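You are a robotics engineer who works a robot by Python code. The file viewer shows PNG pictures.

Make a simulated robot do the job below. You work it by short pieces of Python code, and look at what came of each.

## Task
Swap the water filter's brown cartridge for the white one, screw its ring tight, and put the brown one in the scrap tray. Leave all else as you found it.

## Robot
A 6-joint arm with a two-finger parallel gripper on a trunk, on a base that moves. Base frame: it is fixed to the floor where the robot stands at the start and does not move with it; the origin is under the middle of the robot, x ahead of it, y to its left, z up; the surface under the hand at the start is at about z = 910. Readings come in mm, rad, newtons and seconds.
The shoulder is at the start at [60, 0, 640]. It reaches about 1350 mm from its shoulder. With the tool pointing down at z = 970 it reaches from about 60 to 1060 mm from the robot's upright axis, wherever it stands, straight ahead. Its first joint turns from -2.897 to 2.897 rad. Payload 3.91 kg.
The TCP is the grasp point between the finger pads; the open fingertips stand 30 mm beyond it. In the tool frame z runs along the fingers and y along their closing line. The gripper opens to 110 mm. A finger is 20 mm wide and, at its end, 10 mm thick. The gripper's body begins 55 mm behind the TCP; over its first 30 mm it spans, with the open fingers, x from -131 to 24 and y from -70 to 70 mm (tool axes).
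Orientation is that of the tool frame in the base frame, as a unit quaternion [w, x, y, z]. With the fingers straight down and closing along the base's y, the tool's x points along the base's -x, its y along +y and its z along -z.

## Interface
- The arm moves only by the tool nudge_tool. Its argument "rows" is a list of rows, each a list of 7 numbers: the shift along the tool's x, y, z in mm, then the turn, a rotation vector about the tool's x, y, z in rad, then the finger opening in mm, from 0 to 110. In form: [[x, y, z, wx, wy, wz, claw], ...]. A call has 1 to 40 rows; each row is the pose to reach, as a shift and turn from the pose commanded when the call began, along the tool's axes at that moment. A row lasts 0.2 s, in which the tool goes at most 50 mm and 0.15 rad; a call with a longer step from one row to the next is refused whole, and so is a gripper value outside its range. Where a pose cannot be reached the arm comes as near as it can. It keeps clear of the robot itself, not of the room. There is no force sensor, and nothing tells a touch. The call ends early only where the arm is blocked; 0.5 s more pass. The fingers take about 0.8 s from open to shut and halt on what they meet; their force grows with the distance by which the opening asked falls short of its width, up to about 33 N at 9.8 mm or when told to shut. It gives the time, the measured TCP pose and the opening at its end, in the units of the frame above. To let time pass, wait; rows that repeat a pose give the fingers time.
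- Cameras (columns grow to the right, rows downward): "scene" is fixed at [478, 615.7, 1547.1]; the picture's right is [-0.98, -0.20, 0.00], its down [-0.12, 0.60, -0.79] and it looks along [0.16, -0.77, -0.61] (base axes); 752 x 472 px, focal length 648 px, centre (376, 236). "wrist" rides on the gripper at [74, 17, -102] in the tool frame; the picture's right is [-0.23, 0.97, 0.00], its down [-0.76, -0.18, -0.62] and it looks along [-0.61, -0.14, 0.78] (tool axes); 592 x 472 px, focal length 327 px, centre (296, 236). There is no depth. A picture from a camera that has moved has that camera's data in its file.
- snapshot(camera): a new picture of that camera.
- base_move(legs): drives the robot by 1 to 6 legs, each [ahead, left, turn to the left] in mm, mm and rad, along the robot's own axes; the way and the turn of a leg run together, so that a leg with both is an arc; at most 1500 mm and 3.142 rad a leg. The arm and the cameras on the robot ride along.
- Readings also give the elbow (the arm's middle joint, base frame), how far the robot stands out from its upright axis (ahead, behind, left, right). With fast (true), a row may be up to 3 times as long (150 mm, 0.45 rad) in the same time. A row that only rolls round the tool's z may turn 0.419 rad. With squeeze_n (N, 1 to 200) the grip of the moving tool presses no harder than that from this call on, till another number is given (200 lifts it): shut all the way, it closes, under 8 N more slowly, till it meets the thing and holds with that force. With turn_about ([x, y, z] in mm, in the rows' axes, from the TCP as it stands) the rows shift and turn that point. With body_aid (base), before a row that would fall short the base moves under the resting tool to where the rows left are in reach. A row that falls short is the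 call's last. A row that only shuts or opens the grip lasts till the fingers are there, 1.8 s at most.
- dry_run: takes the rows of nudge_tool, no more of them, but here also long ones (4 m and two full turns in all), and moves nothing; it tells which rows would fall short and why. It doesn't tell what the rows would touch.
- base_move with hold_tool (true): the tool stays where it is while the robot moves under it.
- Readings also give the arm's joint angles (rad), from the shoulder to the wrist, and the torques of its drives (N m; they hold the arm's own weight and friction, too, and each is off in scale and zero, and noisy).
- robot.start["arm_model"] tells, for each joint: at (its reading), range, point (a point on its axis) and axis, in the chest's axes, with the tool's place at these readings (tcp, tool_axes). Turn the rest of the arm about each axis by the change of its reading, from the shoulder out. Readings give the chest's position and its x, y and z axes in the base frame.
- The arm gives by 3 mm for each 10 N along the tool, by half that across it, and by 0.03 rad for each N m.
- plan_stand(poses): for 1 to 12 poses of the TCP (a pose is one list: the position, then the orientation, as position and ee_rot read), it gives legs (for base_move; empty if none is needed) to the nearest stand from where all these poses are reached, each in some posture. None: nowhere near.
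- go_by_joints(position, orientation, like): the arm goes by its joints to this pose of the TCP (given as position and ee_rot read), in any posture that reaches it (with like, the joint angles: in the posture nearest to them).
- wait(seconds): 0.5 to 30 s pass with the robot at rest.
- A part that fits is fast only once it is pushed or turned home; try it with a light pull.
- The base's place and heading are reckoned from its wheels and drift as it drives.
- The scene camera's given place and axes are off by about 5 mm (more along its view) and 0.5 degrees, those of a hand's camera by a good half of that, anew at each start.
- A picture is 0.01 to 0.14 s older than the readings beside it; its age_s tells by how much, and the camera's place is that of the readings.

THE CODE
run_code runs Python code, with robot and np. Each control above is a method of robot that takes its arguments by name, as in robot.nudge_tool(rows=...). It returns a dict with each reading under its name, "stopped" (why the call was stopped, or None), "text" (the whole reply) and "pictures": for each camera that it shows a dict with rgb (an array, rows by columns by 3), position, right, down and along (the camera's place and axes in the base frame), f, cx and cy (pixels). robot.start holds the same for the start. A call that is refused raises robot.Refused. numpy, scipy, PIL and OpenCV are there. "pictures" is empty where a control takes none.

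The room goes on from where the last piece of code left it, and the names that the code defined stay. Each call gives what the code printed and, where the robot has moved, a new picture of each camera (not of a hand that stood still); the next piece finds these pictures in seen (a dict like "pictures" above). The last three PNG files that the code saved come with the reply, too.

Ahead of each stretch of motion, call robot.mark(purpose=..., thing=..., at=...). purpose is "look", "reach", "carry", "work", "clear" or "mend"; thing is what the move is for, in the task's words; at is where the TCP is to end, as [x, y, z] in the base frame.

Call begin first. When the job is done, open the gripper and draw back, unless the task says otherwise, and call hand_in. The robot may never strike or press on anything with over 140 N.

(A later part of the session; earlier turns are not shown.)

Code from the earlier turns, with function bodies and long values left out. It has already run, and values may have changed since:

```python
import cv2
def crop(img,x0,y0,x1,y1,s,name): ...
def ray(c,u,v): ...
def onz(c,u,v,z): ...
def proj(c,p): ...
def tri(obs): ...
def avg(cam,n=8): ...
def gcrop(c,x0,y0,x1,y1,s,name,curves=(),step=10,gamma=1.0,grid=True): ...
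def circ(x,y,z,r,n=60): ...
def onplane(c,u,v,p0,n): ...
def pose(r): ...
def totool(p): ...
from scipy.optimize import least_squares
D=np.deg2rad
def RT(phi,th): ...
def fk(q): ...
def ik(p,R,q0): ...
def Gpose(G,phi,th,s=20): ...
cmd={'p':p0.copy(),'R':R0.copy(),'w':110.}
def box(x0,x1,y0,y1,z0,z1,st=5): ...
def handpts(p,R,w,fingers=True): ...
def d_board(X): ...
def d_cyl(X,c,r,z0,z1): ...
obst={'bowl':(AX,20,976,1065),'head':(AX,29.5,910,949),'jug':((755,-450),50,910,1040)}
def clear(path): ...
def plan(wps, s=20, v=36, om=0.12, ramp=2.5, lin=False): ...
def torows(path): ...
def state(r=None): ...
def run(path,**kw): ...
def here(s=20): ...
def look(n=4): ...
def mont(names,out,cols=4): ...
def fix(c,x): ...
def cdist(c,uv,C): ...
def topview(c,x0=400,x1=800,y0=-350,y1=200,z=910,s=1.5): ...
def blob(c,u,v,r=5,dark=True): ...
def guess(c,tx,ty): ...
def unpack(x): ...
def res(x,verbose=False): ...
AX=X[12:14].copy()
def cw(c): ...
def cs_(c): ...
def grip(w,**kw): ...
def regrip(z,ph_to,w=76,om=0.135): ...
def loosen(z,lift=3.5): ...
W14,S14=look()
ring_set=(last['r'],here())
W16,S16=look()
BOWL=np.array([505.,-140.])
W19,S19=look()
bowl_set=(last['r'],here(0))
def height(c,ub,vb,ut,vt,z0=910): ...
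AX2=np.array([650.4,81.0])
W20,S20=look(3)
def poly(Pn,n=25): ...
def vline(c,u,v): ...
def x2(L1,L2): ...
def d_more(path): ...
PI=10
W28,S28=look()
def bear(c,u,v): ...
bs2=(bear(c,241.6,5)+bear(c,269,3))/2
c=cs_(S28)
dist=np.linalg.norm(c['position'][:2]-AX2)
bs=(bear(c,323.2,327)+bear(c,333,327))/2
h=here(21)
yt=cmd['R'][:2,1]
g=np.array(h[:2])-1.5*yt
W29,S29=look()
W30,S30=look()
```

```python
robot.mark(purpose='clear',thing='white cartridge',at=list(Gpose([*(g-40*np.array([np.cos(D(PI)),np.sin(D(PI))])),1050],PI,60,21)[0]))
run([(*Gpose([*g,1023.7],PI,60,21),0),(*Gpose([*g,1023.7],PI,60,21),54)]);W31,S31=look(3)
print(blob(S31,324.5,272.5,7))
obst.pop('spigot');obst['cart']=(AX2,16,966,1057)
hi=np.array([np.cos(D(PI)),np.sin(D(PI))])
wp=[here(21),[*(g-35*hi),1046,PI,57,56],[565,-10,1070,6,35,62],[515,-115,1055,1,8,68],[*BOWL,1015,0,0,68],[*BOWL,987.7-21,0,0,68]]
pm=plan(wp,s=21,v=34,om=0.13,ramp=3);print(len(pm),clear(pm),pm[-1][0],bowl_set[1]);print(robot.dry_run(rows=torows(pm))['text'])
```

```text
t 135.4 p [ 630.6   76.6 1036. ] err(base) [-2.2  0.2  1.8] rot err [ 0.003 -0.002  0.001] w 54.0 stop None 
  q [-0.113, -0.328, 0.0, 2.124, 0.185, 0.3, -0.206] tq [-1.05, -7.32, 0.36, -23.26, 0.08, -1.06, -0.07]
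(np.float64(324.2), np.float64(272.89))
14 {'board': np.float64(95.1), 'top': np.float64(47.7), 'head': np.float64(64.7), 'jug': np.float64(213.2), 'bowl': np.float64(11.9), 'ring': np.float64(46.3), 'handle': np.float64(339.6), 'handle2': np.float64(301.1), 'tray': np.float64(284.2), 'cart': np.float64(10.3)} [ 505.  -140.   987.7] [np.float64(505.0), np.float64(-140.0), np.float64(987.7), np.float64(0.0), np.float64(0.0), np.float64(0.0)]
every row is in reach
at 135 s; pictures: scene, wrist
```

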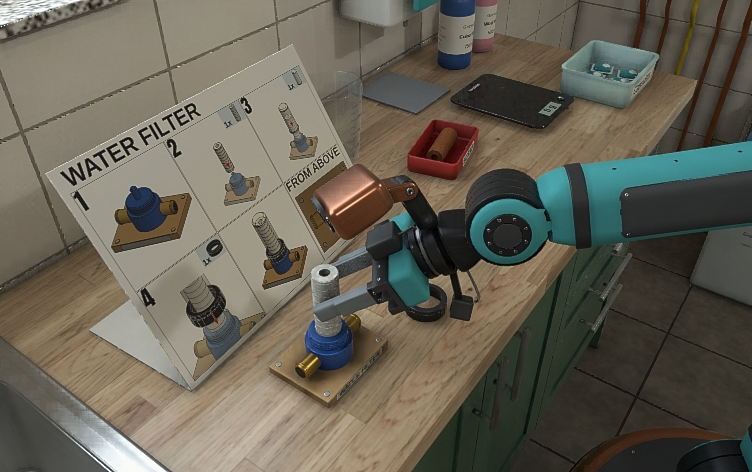

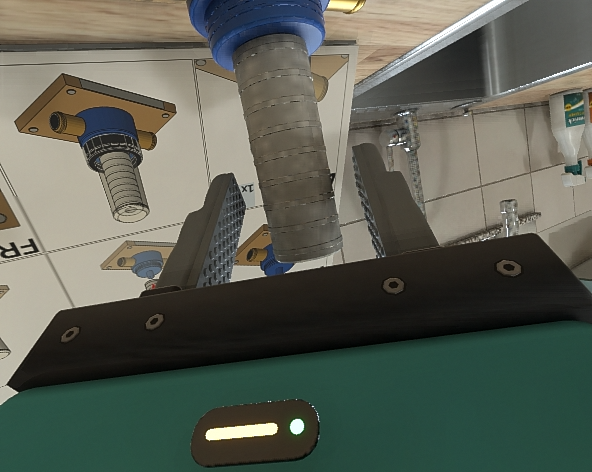

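```python
robot.mark(purpose='reach',thing='clear bowl',at=[*BOWL,987.7])
run(pm);W32,S32=look()
gcrop(W20,200,70,420,290,4,'t0.png',gamma=1.3);gcrop(W32,200,70,420,290,4,'t1.png',gamma=1.3);mont(['t0.png','t1.png'],'a.png',2)
```

```text
t 138.7 p [ 503.6 -138.9  988.6] err(base) [-1.4  1.1  0.9] rot err [-0.002 -0.004 -0.002] w 68.2 stop None 
  q [0.307, -0.223, 0.0, 1.939, 0.002, 1.422, -0.305] tq [-1.26, -13.08, 0.31, -21.69, 0.08, -0.01, -0.14]
at 139 s; pictures: scene, wrist, a.png
```

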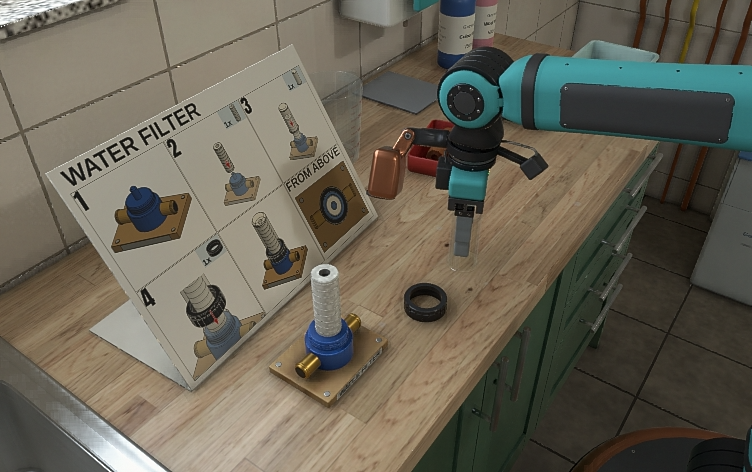

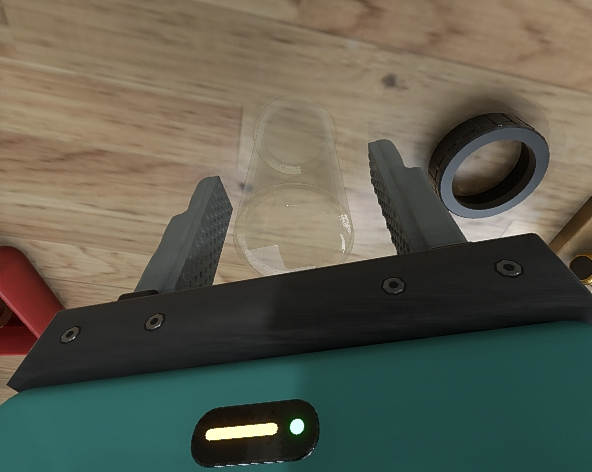

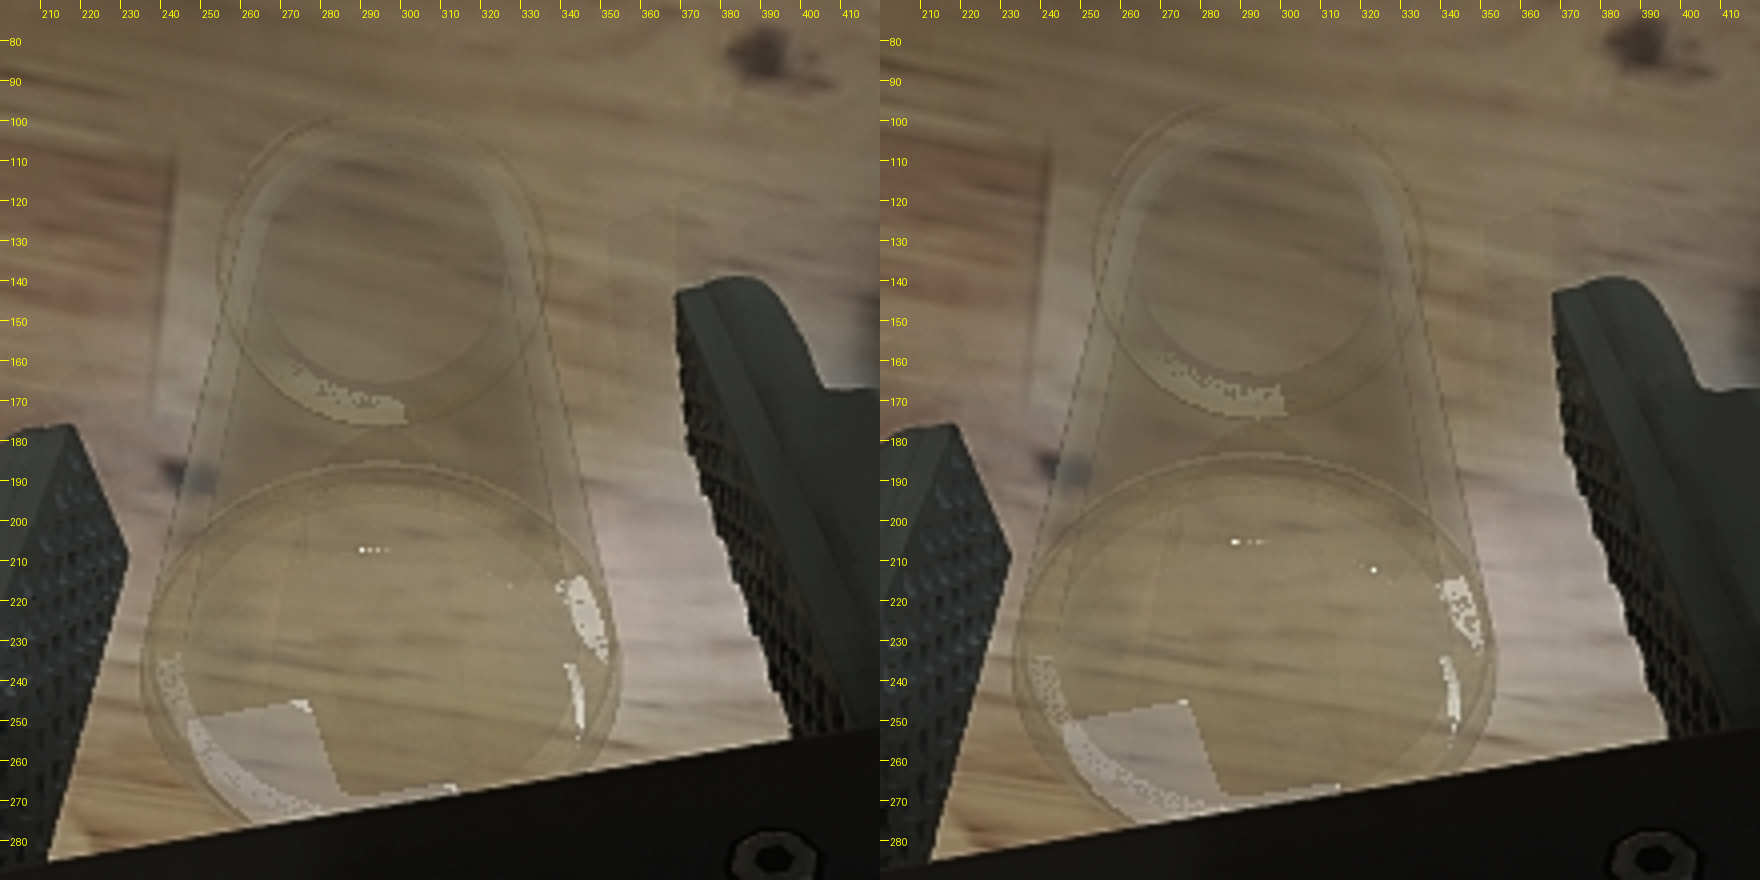

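```python
grip(0);W33,S33=look(3)
robot.mark(purpose='carry',thing='clear bowl',at=[*AX,1044])
a=AX+[0.8,-0.3]
wp=[here(0),[*BOWL,1020,0,0,0],[*(a*.25+BOWL*.75),1105,0,0,0],[*(a*.8+BOWL*.2),1158,0,0,0],[*a,1154,0,0,0],[*a,1141,0,0,0]]
pn=plan(wp,s=0,v=32,ramp=3.5);print(len(pn),clear([(p,R,43) for p,R,w in pn]))
print(min(d_cyl(np.vstack([circ(p[0],p[1],p[2]-78.6,r,24) for r in(10,24)]),*obst['cart']) for p,R,w in pn))
run(pn);W34,S34=look()
gcrop(cw(W34),220,60,380,290,5.5,'a.png',gamma=1.0,curves=[(circ(*AX2,1056,15.7),(255,0,0))])
gcrop(cs_(S34),295,220,365,320,11,'b.png',gamma=1.0)
```

```text
t 139.6 p [ 503.5 -138.9  988.4] err(base) [-1.5  1.1  0.7] rot err [-0.002 -0.002 -0.002] w 42.2 stop None 
  q [0.307, -0.223, 0.0, 1.939, 0.002, 1.422, -0.305] tq [-1.24, -12.55, 0.45, -21.62, 0.21, 0.14, -0.16]
15 {'board': np.float64(97.4), 'top': np.float64(52.2), 'head': np.float64(162.0), 'jug': np.float64(213.2), 'bowl': np.float64(-1.1), 'ring': np.float64(58.5), 'handle': np.float64(339.6), 'handle2': np.float64(301.1), 'tray': np.float64(291.5), 'cart': np.float64(54.2)}
5.400000000000091
t 143.1 p [ 648.5   80.6 1141.7] err(base) [-2.4  0.9  0.7] rot err [-0.002 -0.002 -0.002] w 42.2 stop None 
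  q [-0.136, 0.012, 0.0, 1.429, 0.0, 1.696, 0.138] tq [-0.78, -26.45, 0.53, -21.43, 0.15, -0.03, -0.17]
at 143 s; pictures: scene, wrist, a.png, b.png
```

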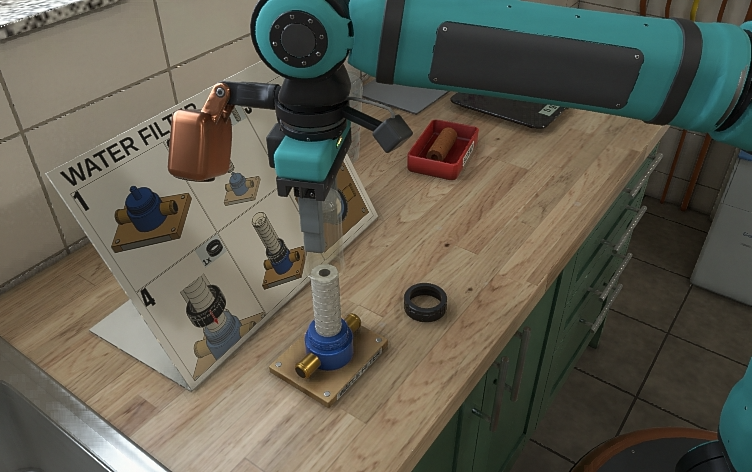

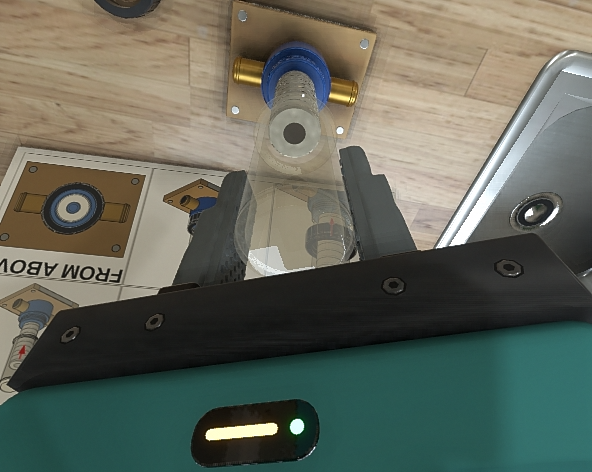

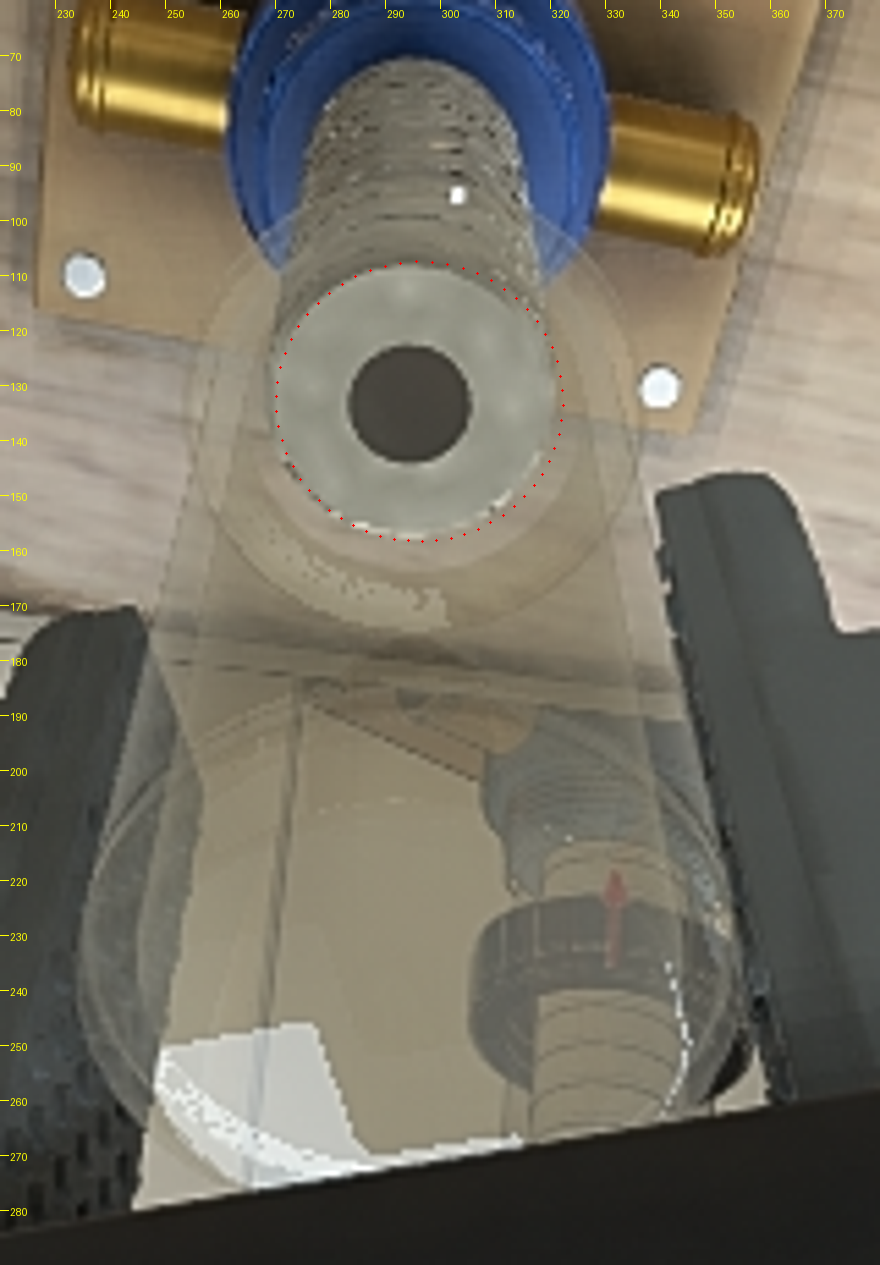

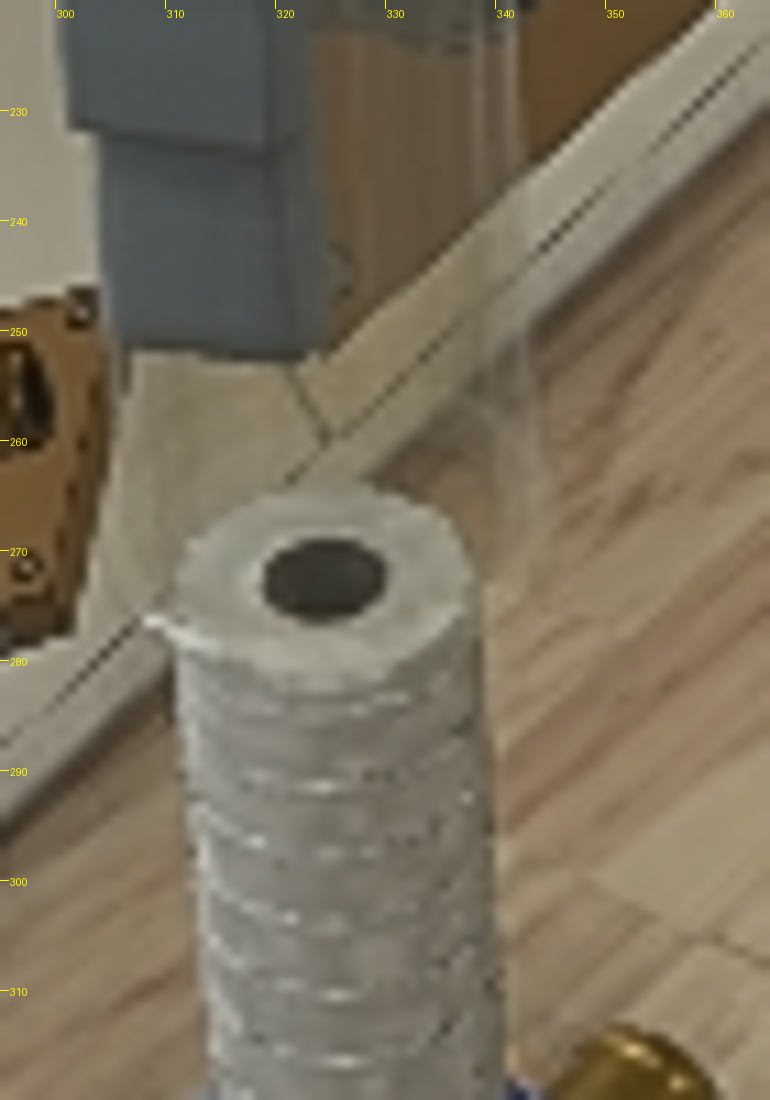

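```python
c=cw(W34)
ct=onz(c,294.5,133.3,1056);print('cart',ct)
def fitc(c,uv,z,x0):
    s=least_squares(lambda x:cdist(c,uv,circ(x[0],x[1],z,x[2],120)),x0);return np.round(s.x,2),np.round(s.fun,1)
def enh(c,x0,y0,x1,y1,s,name,curves=()):
    c=dict(c);g=c['rgb'].astype('f4');b=cv2.GaussianBlur(g,(0,0),5);c['rgb']=np.clip(128+(g-b)*5,0,255).astype(np.uint8);gcrop(c,x0,y0,x1,y1,s,name,curves=curves,step=5)
W34b=avg('wrist',12);S34b=avg('scene',12)
enh(cw(W34b),240,80,350,190,11,'a.png',[(circ(ct[0],ct[1],1063.1,23),(255,0,0)),(circ(ct[0],ct[1],1063.1,18.3),(0,255,0))])
cts=onz(cs_(S34b),324.4,272.7,1056)
enh(cs_(S34b),295,230,355,295,16,'b.png',[(circ(cts[0],cts[1],1063.1,23),(255,0,0))])
```

```text
cart [ 649.5502   80.0683 1056.    ]
at 143 s; pictures: a.png, b.png
```

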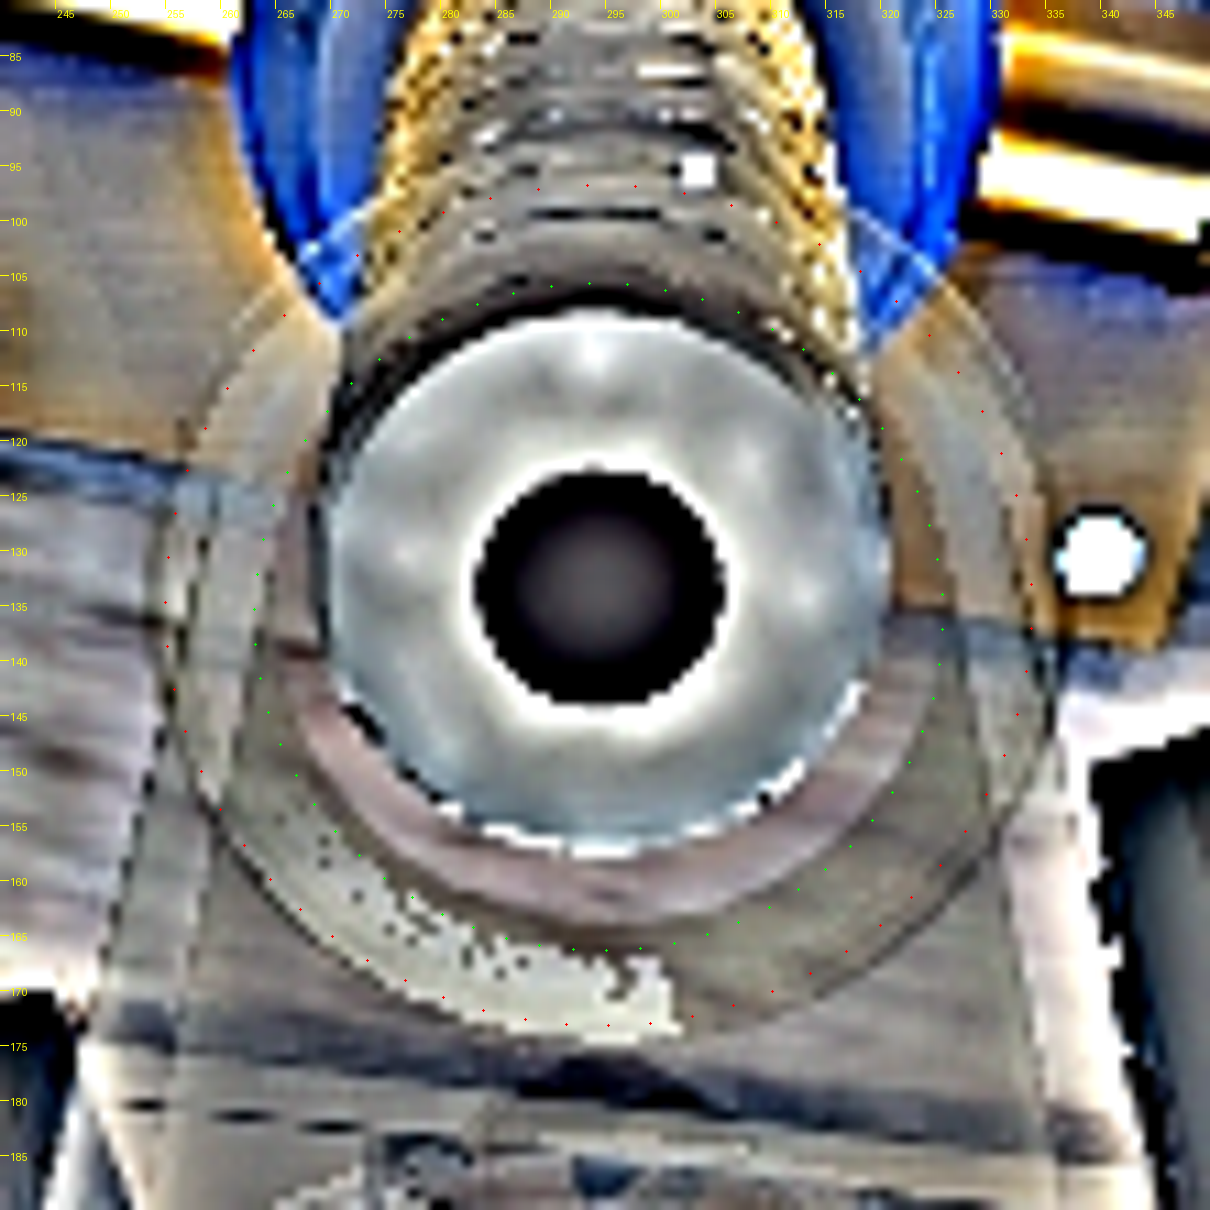

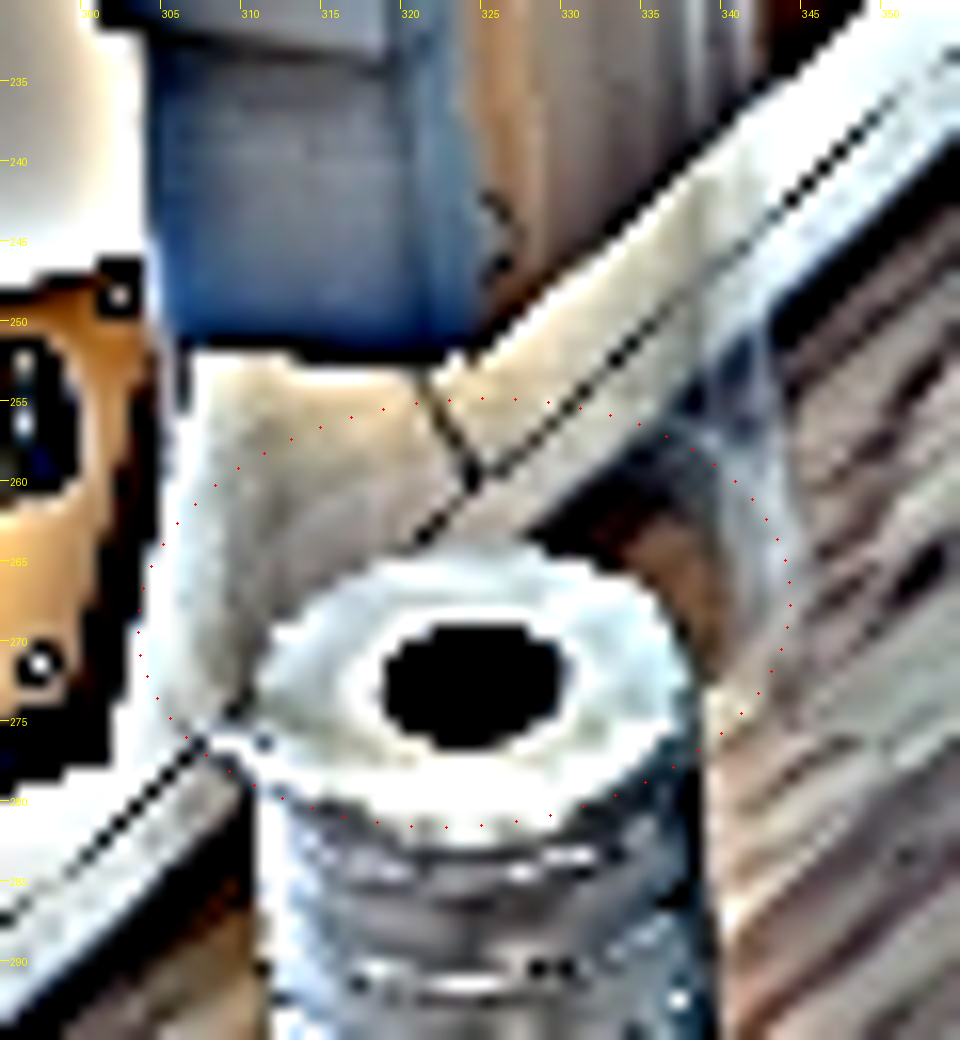

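```python
a=np.array(here(0)[:2])+[1.2,-0.2]
run(plan([here(0),[*a,1134,0,0,0],[*a,1046.5,0,0,0]],s=0,v=14,ramp=2.5));W35,S35=look()
gcrop(W16,235,60,355,170,7,'t0.png',gamma=0.9,step=5);gcrop(W35,235,60,355,170,7,'t1.png',gamma=0.9,step=5);mont(['t0.png','t1.png'],'a.png',2)
gcrop(S16,300,305,360,360,14,'t0.png',gamma=0.9,step=5);gcrop(S35,300,305,360,360,14,'t1.png',gamma=0.9,step=5);mont(['t0.png','t1.png'],'b.png',2)
```

```text
t 145.5 p [ 649.6   80.8 1047.1] err(base) [-2.5  1.3  0.6] rot err [-0.002  0.    -0.002] w 42.2 stop None 
  q [-0.136, -0.005, 0.0, 1.62, 0.0, 1.522, 0.138] tq [-1.25, -26.37, 0.78, -21.91, 0.02, -0.06, -0.12]
at 146 s; pictures: scene, wrist, a.png, b.png
```

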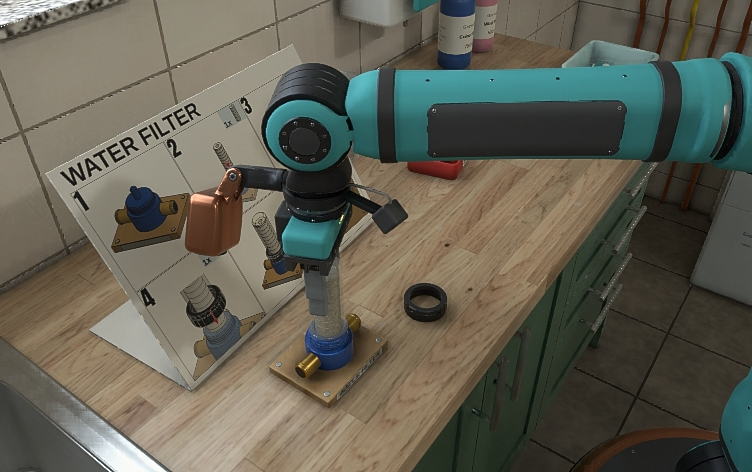

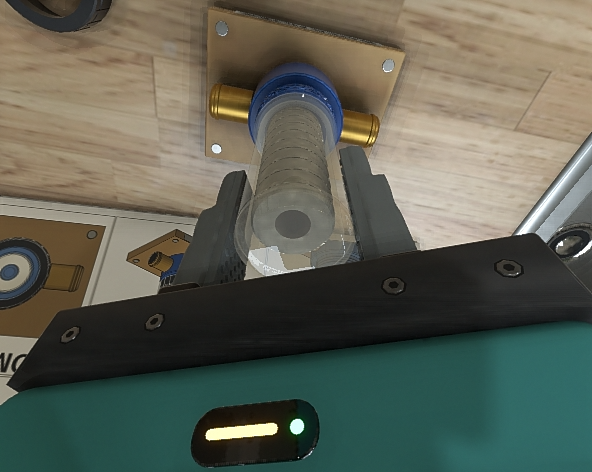

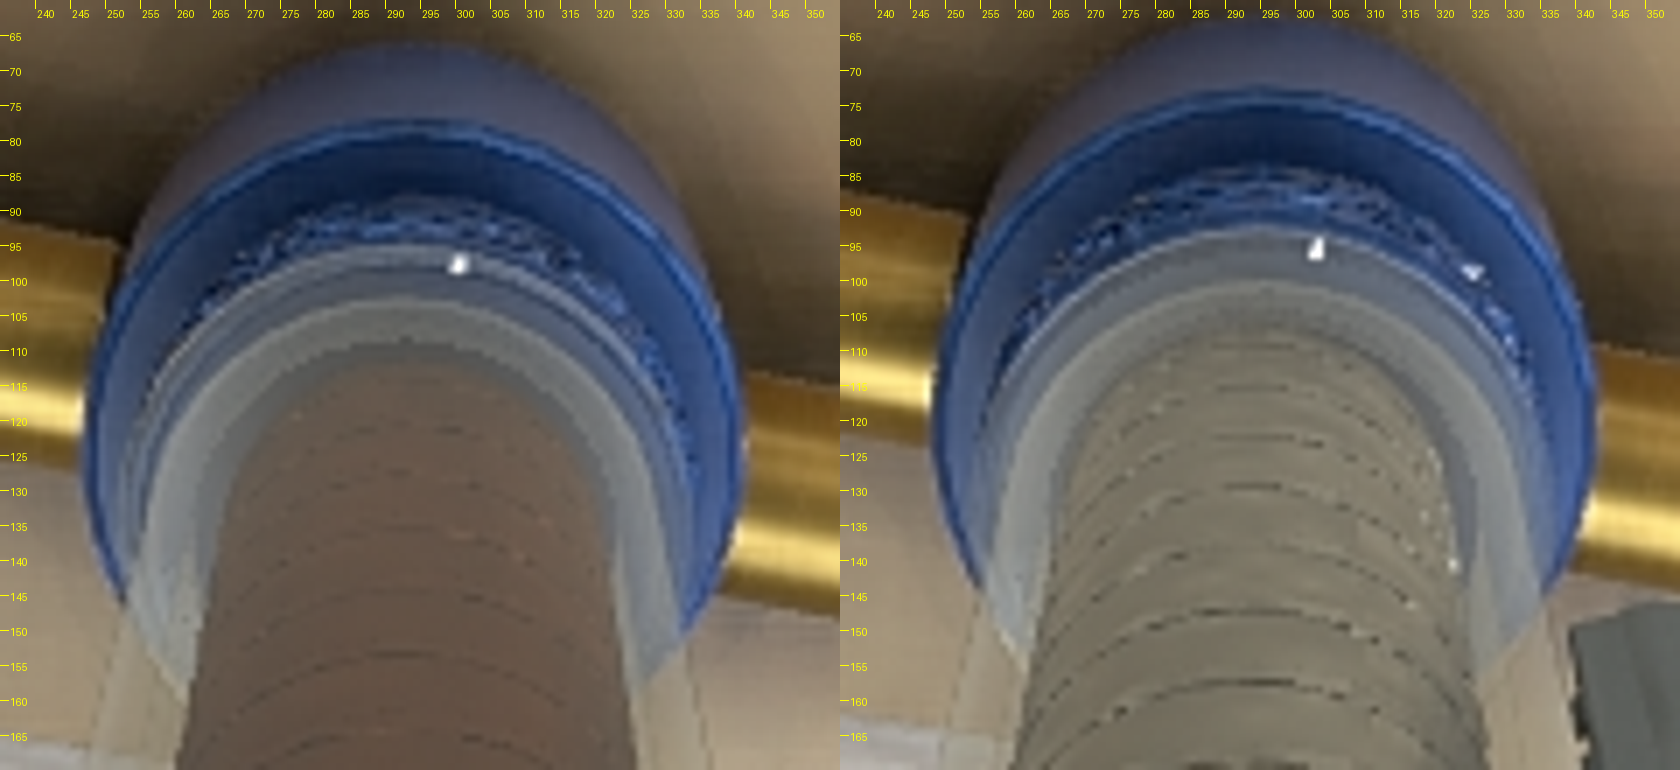

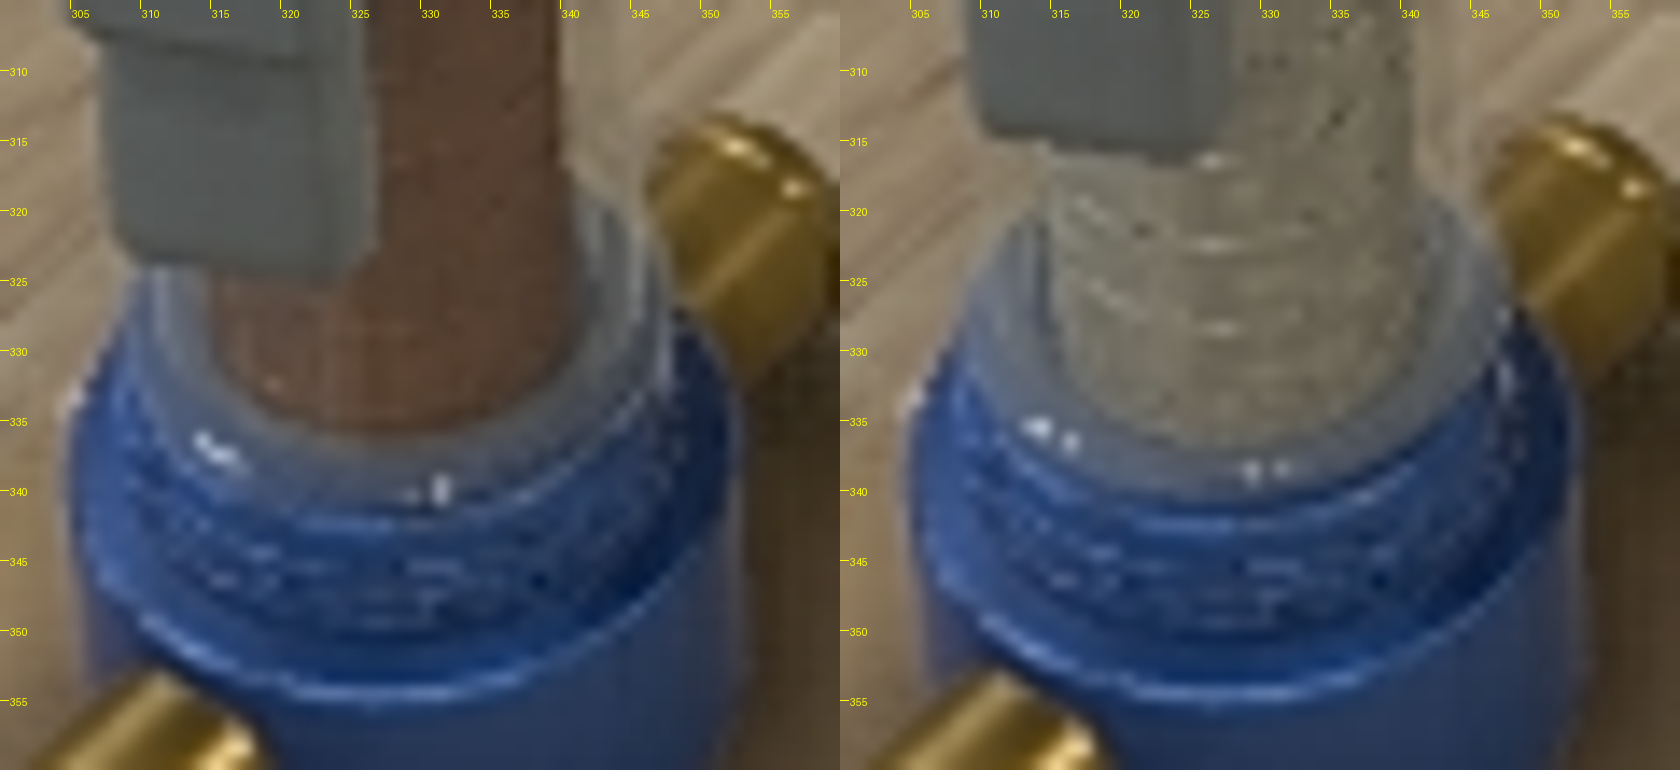

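```python
robot.mark(purpose='work',thing='clear bowl',at=[*a,1043])
a=a+[-0.3,0]
run(plan([here(0),[*a,1041.5,0,0,0]],s=0,v=2.5,ramp=.5))
robot.mark(purpose='clear',thing='clear bowl',at=[*a,1110])
run([(*Gpose([*a,1044],0,0,0),0),(*Gpose([*a,1044],0,0,0),68)]);W36,S36=look()
gcrop(W16,220,60,370,290,5,'t0.png',gamma=0.9,step=10);gcrop(W36,220,60,370,290,5,'t1.png',gamma=0.9,step=10);mont(['t0.png','t1.png'],'a.png',2)
# the ring on the counter
for Wk in (W19,W32):
    gcrop(cw(Wk),415,100,560,230,6,'t%d.png'%(Wk is W32),gamma=0.7,curves=[(circ(543,-34,931.5,28.7),(255,0,0)),(circ(543,-34,931.5,22),(255,0,0))])
mont(['t0.png','t1.png'],'b.png',2)
print(ring_set[1],pose(ring_set[0])[0])
```

```text
t 146.4 p [ 649.3   80.4 1044.6] err(base) [-2.5  0.9  3.1] rot err [ 0.    -0.002 -0.002] w 42.2 stop None 
  q [-0.136, -0.007, 0.0, 1.628, 0.0, 1.515, 0.138] tq [-1.52, -24.58, 0.58, -20.11, 0.08, 0.27, -0.12]
t 147.0 p [ 649.4   80.6 1044.1] err(base) [-2.4  1.1  0.1] rot err [ 0.     0.    -0.002] w 68.5 stop None 
  q [-0.136, -0.007, 0.0, 1.628, 0.0, 1.515, 0.138] tq [-1.13, -26.68, 0.59, -22.1, 0.05, 0.09, -0.15]
[np.float64(545.0), np.float64(-35.0), np.float64(921.0), np.float64(-5.0), np.float64(44.99999999999999), np.float64(0.0)] [529.5 -35.1 941.8]
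at 147 s; pictures: scene, wrist, a.png, b.png
```

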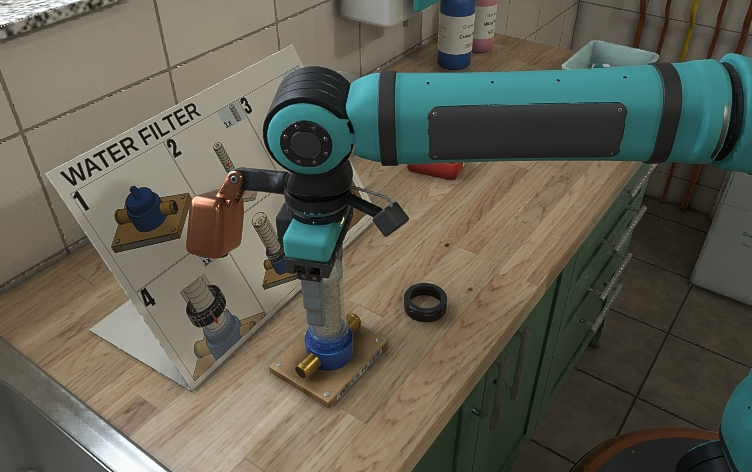

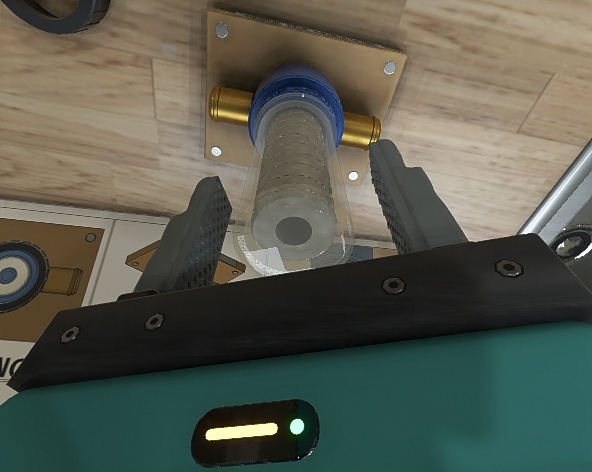

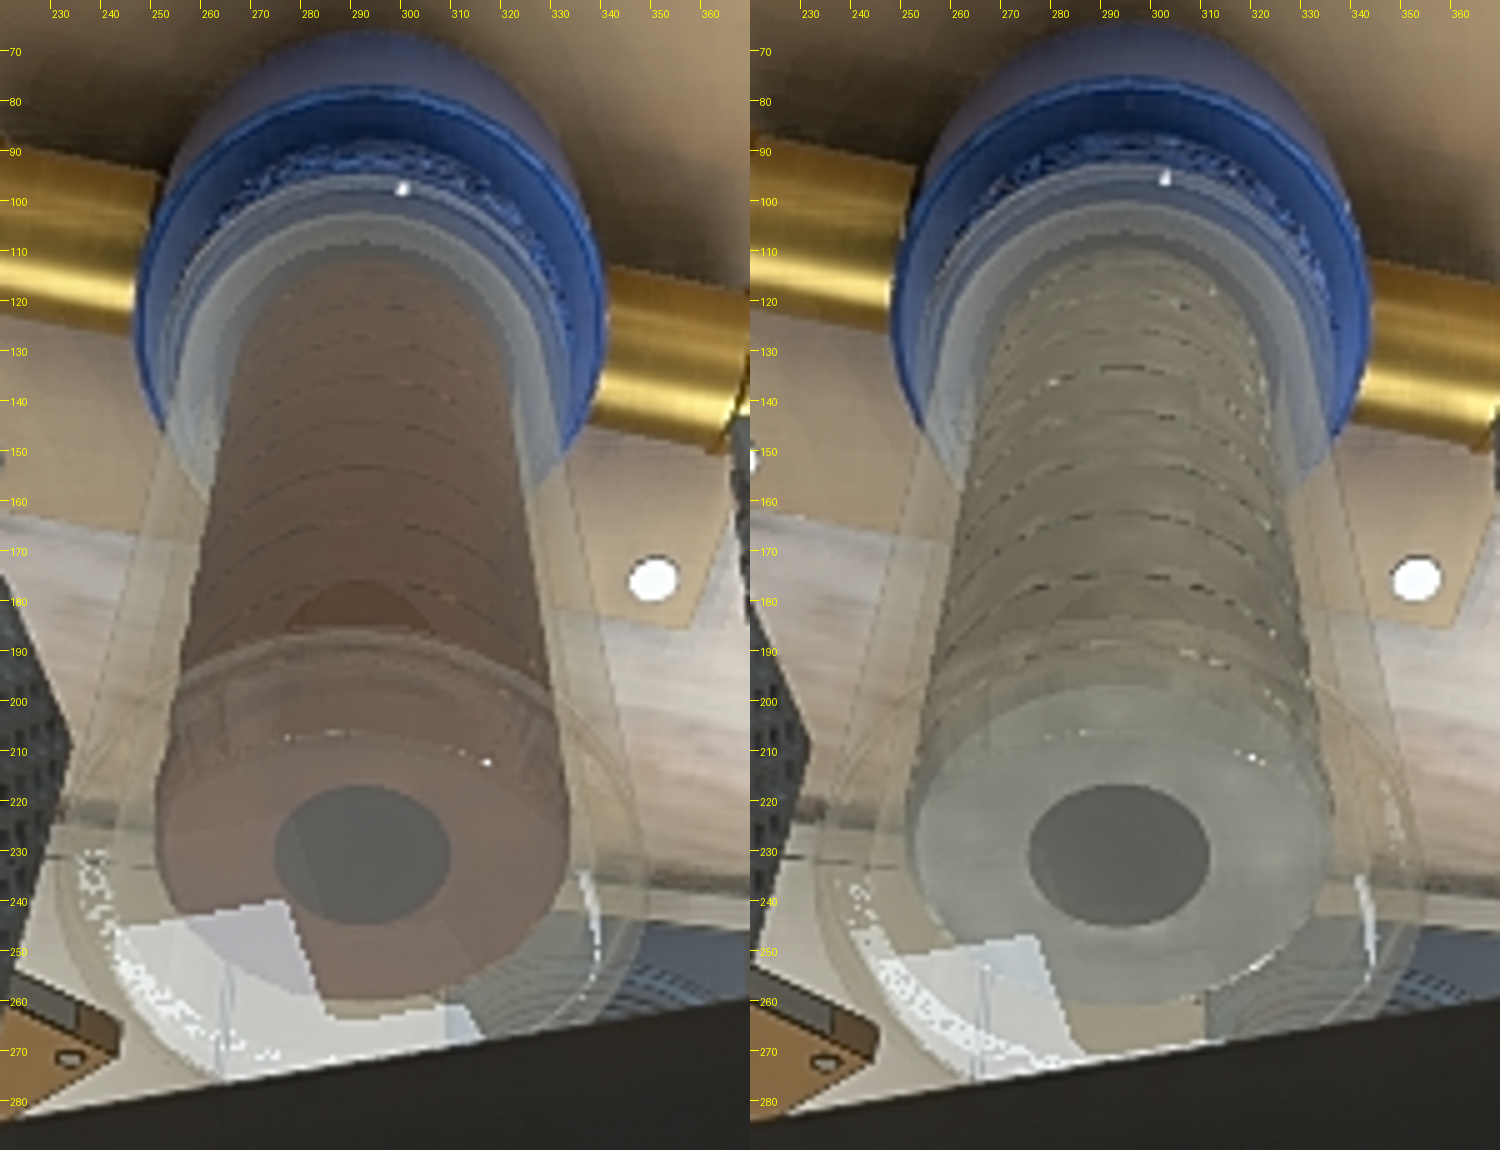

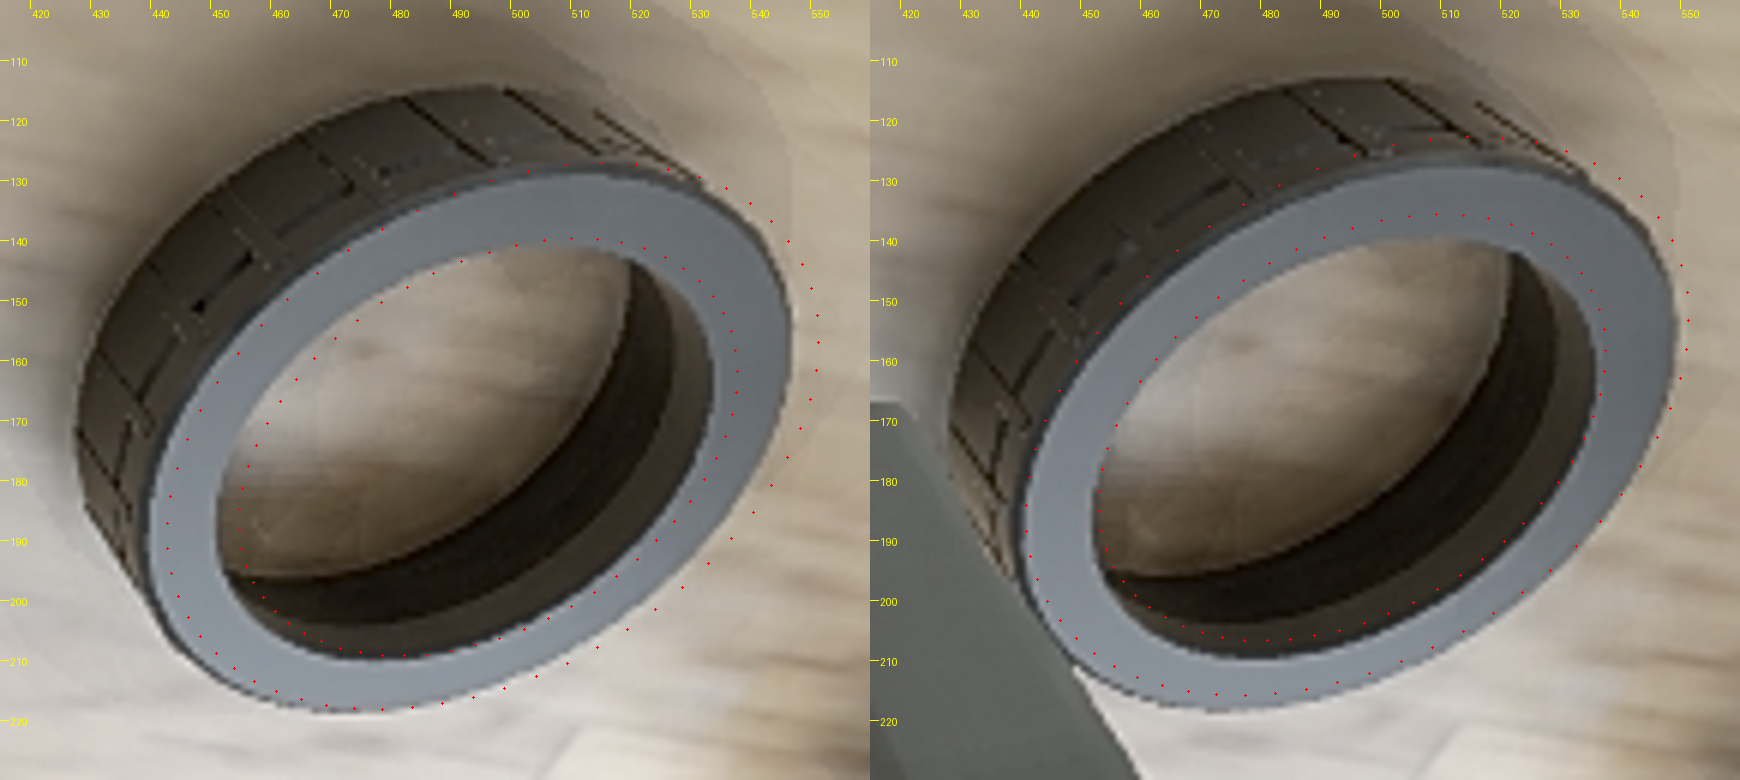

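```python
obst={'bowl':(AX2,21.5,966,1066),'head':(AX2,29.8,910,951),'ring':((543.6,-36),29.3,910,932)}
PR=20;hr=np.array([np.cos(D(PR)),np.sin(D(PR))]);RG=np.array([545.5,-36.8])
robot.mark(purpose='reach',thing='ring',at=list(Gpose([*RG,926.3],PR,45)[0]))
h=here(20)
wp=[h,[h[0],h[1],1066,0,0,68],[620,50,1090,5,10,72],[555,-20,1020,15,36,78],[*RG,960,PR,45,78],[*RG,926.3,PR,45,78]]
po=plan(wp,v=32,ramp=3.5);print(len(po),clear(po));dr=robot.dry_run(rows=torows(po))['text'];print(dr)
c_=clear(po)
if dr.startswith('every') and c_['bowl']>8 and c_['board']>15:
    run(po);W37,S37=look()
    gcrop(W14,200,100,420,240,5,'t0.png',gamma=0.6);gcrop(W37,200,100,420,240,5,'t1.png',gamma=0.6);mont(['t0.png','t1.png'],'a.png',1)
```

```text
14 {'board': np.float64(76.4), 'top': np.float64(2.2), 'bowl': np.float64(8.7), 'head': np.float64(67.6), 'ring': np.float64(8.3)}
every row is in reach
t 150.3 p [530.5 -39.8 941.8] err(base) [-1.7  1.8  1.4] rot err [0.003 0.002 0.   ] w 77.5 stop None 
  q [0.265, -0.405, 0.0, 2.272, 0.677, 0.71, -1.011] tq [-0.67, -1.91, 0.44, -22.09, 0.58, -0.43, -0.07]
at 150 s; pictures: scene, wrist, a.png
```

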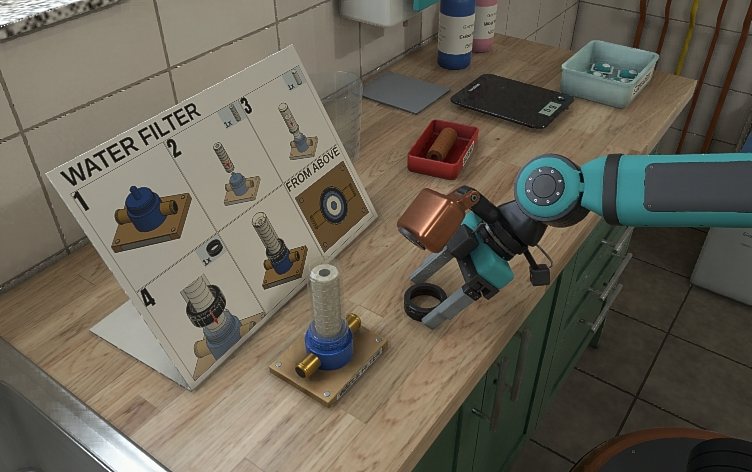

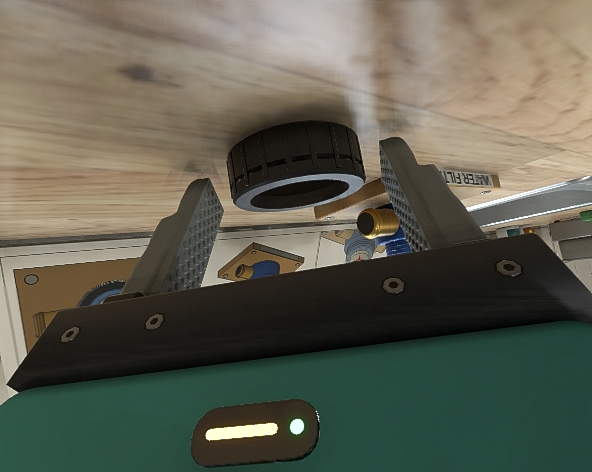

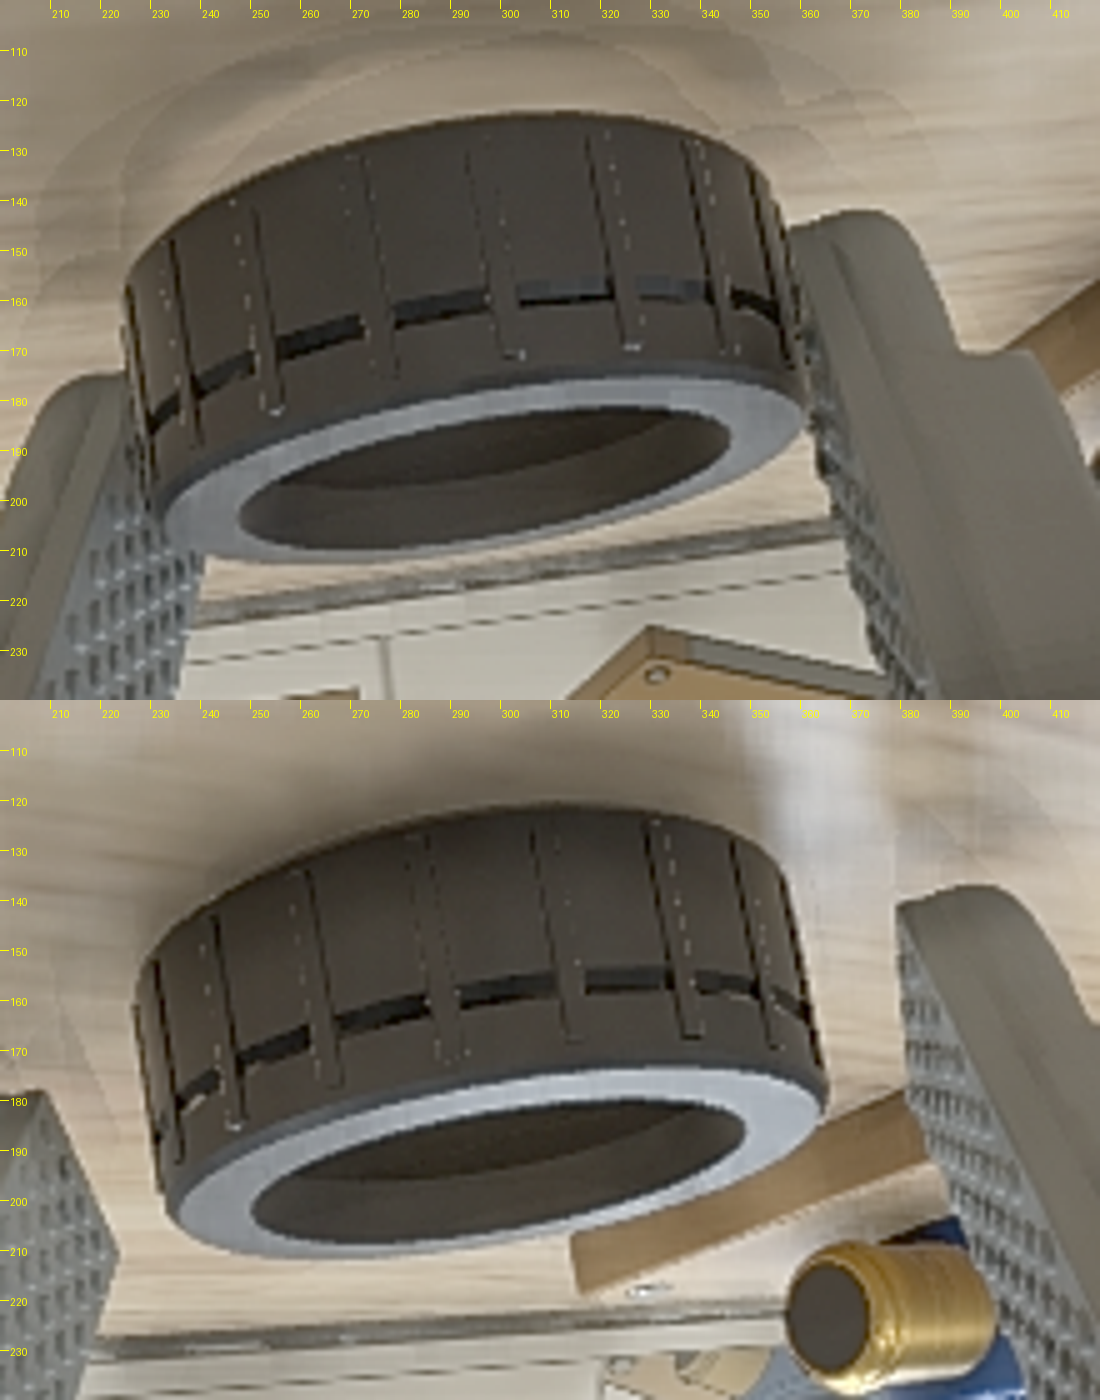

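```python
grip(0)
robot.mark(purpose='carry',thing='ring',at=list(Gpose([*AX,984],PR,45)[0]))
a=AX+[0.5,0]
wp=[here(),[*RG,960,PR,45,0],[*(a*.2+RG*.8),1045,PR,45,0],[*(a*.72+RG*.28),1105,PR,45,0],[*a,1102,PR,45,0],[*a,1088,PR,45,0]]
pq=plan(wp,v=30,ramp=3.5);print(len(pq),clear([(p,R,58) for p,R,w in pq]))
mn=min(d_cyl(np.vstack([circ(*(p+20*R[:,2]+[0,0,-17.7]),r,24) for r in(10,20,29)]),*obst['bowl']) for p,R,w in pq);print(mn)
if mn>3:
    run(pq);W38,S38=look(6)
    gcrop(cw(W38),190,30,400,240,6,'a.png',gamma=0.8,curves=[(circ(*AX,1064.5,21.3),(255,0,0))])
    gcrop(cs_(S38),285,215,365,310,12,'b.png',gamma=0.9,step=5)
```

```text
t 151.3 p [530.4 -40.2 941.6] err(base) [-1.8  1.4  1.2] rot err [0.003 0.    0.   ] w 57.4 stop None 
  q [0.269, -0.405, 0.0, 2.274, 0.684, 0.71, -1.018] tq [-0.63, -2.5, 0.52, -21.62, 0.67, -0.4, -0.13]
14 {'board': np.float64(131.2), 'top': np.float64(6.1), 'bowl': np.float64(10.2), 'head': np.float64(100.0), 'ring': np.float64(-1.7)}
4.2999999999999545
t 154.6 p [ 635.5   76.2 1103.3] err(base) [-1.8  1.1  1.2] rot err [0.003 0.    0.   ] w 57.4 stop None 
  q [-0.059, -0.265, 0.0, 1.876, 0.293, 0.785, -0.415] tq [-1.41, -11.15, 0.57, -22.58, 0.31, -0.95, -0.09]
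at 155 s; pictures: scene, wrist, a.png, b.png
```

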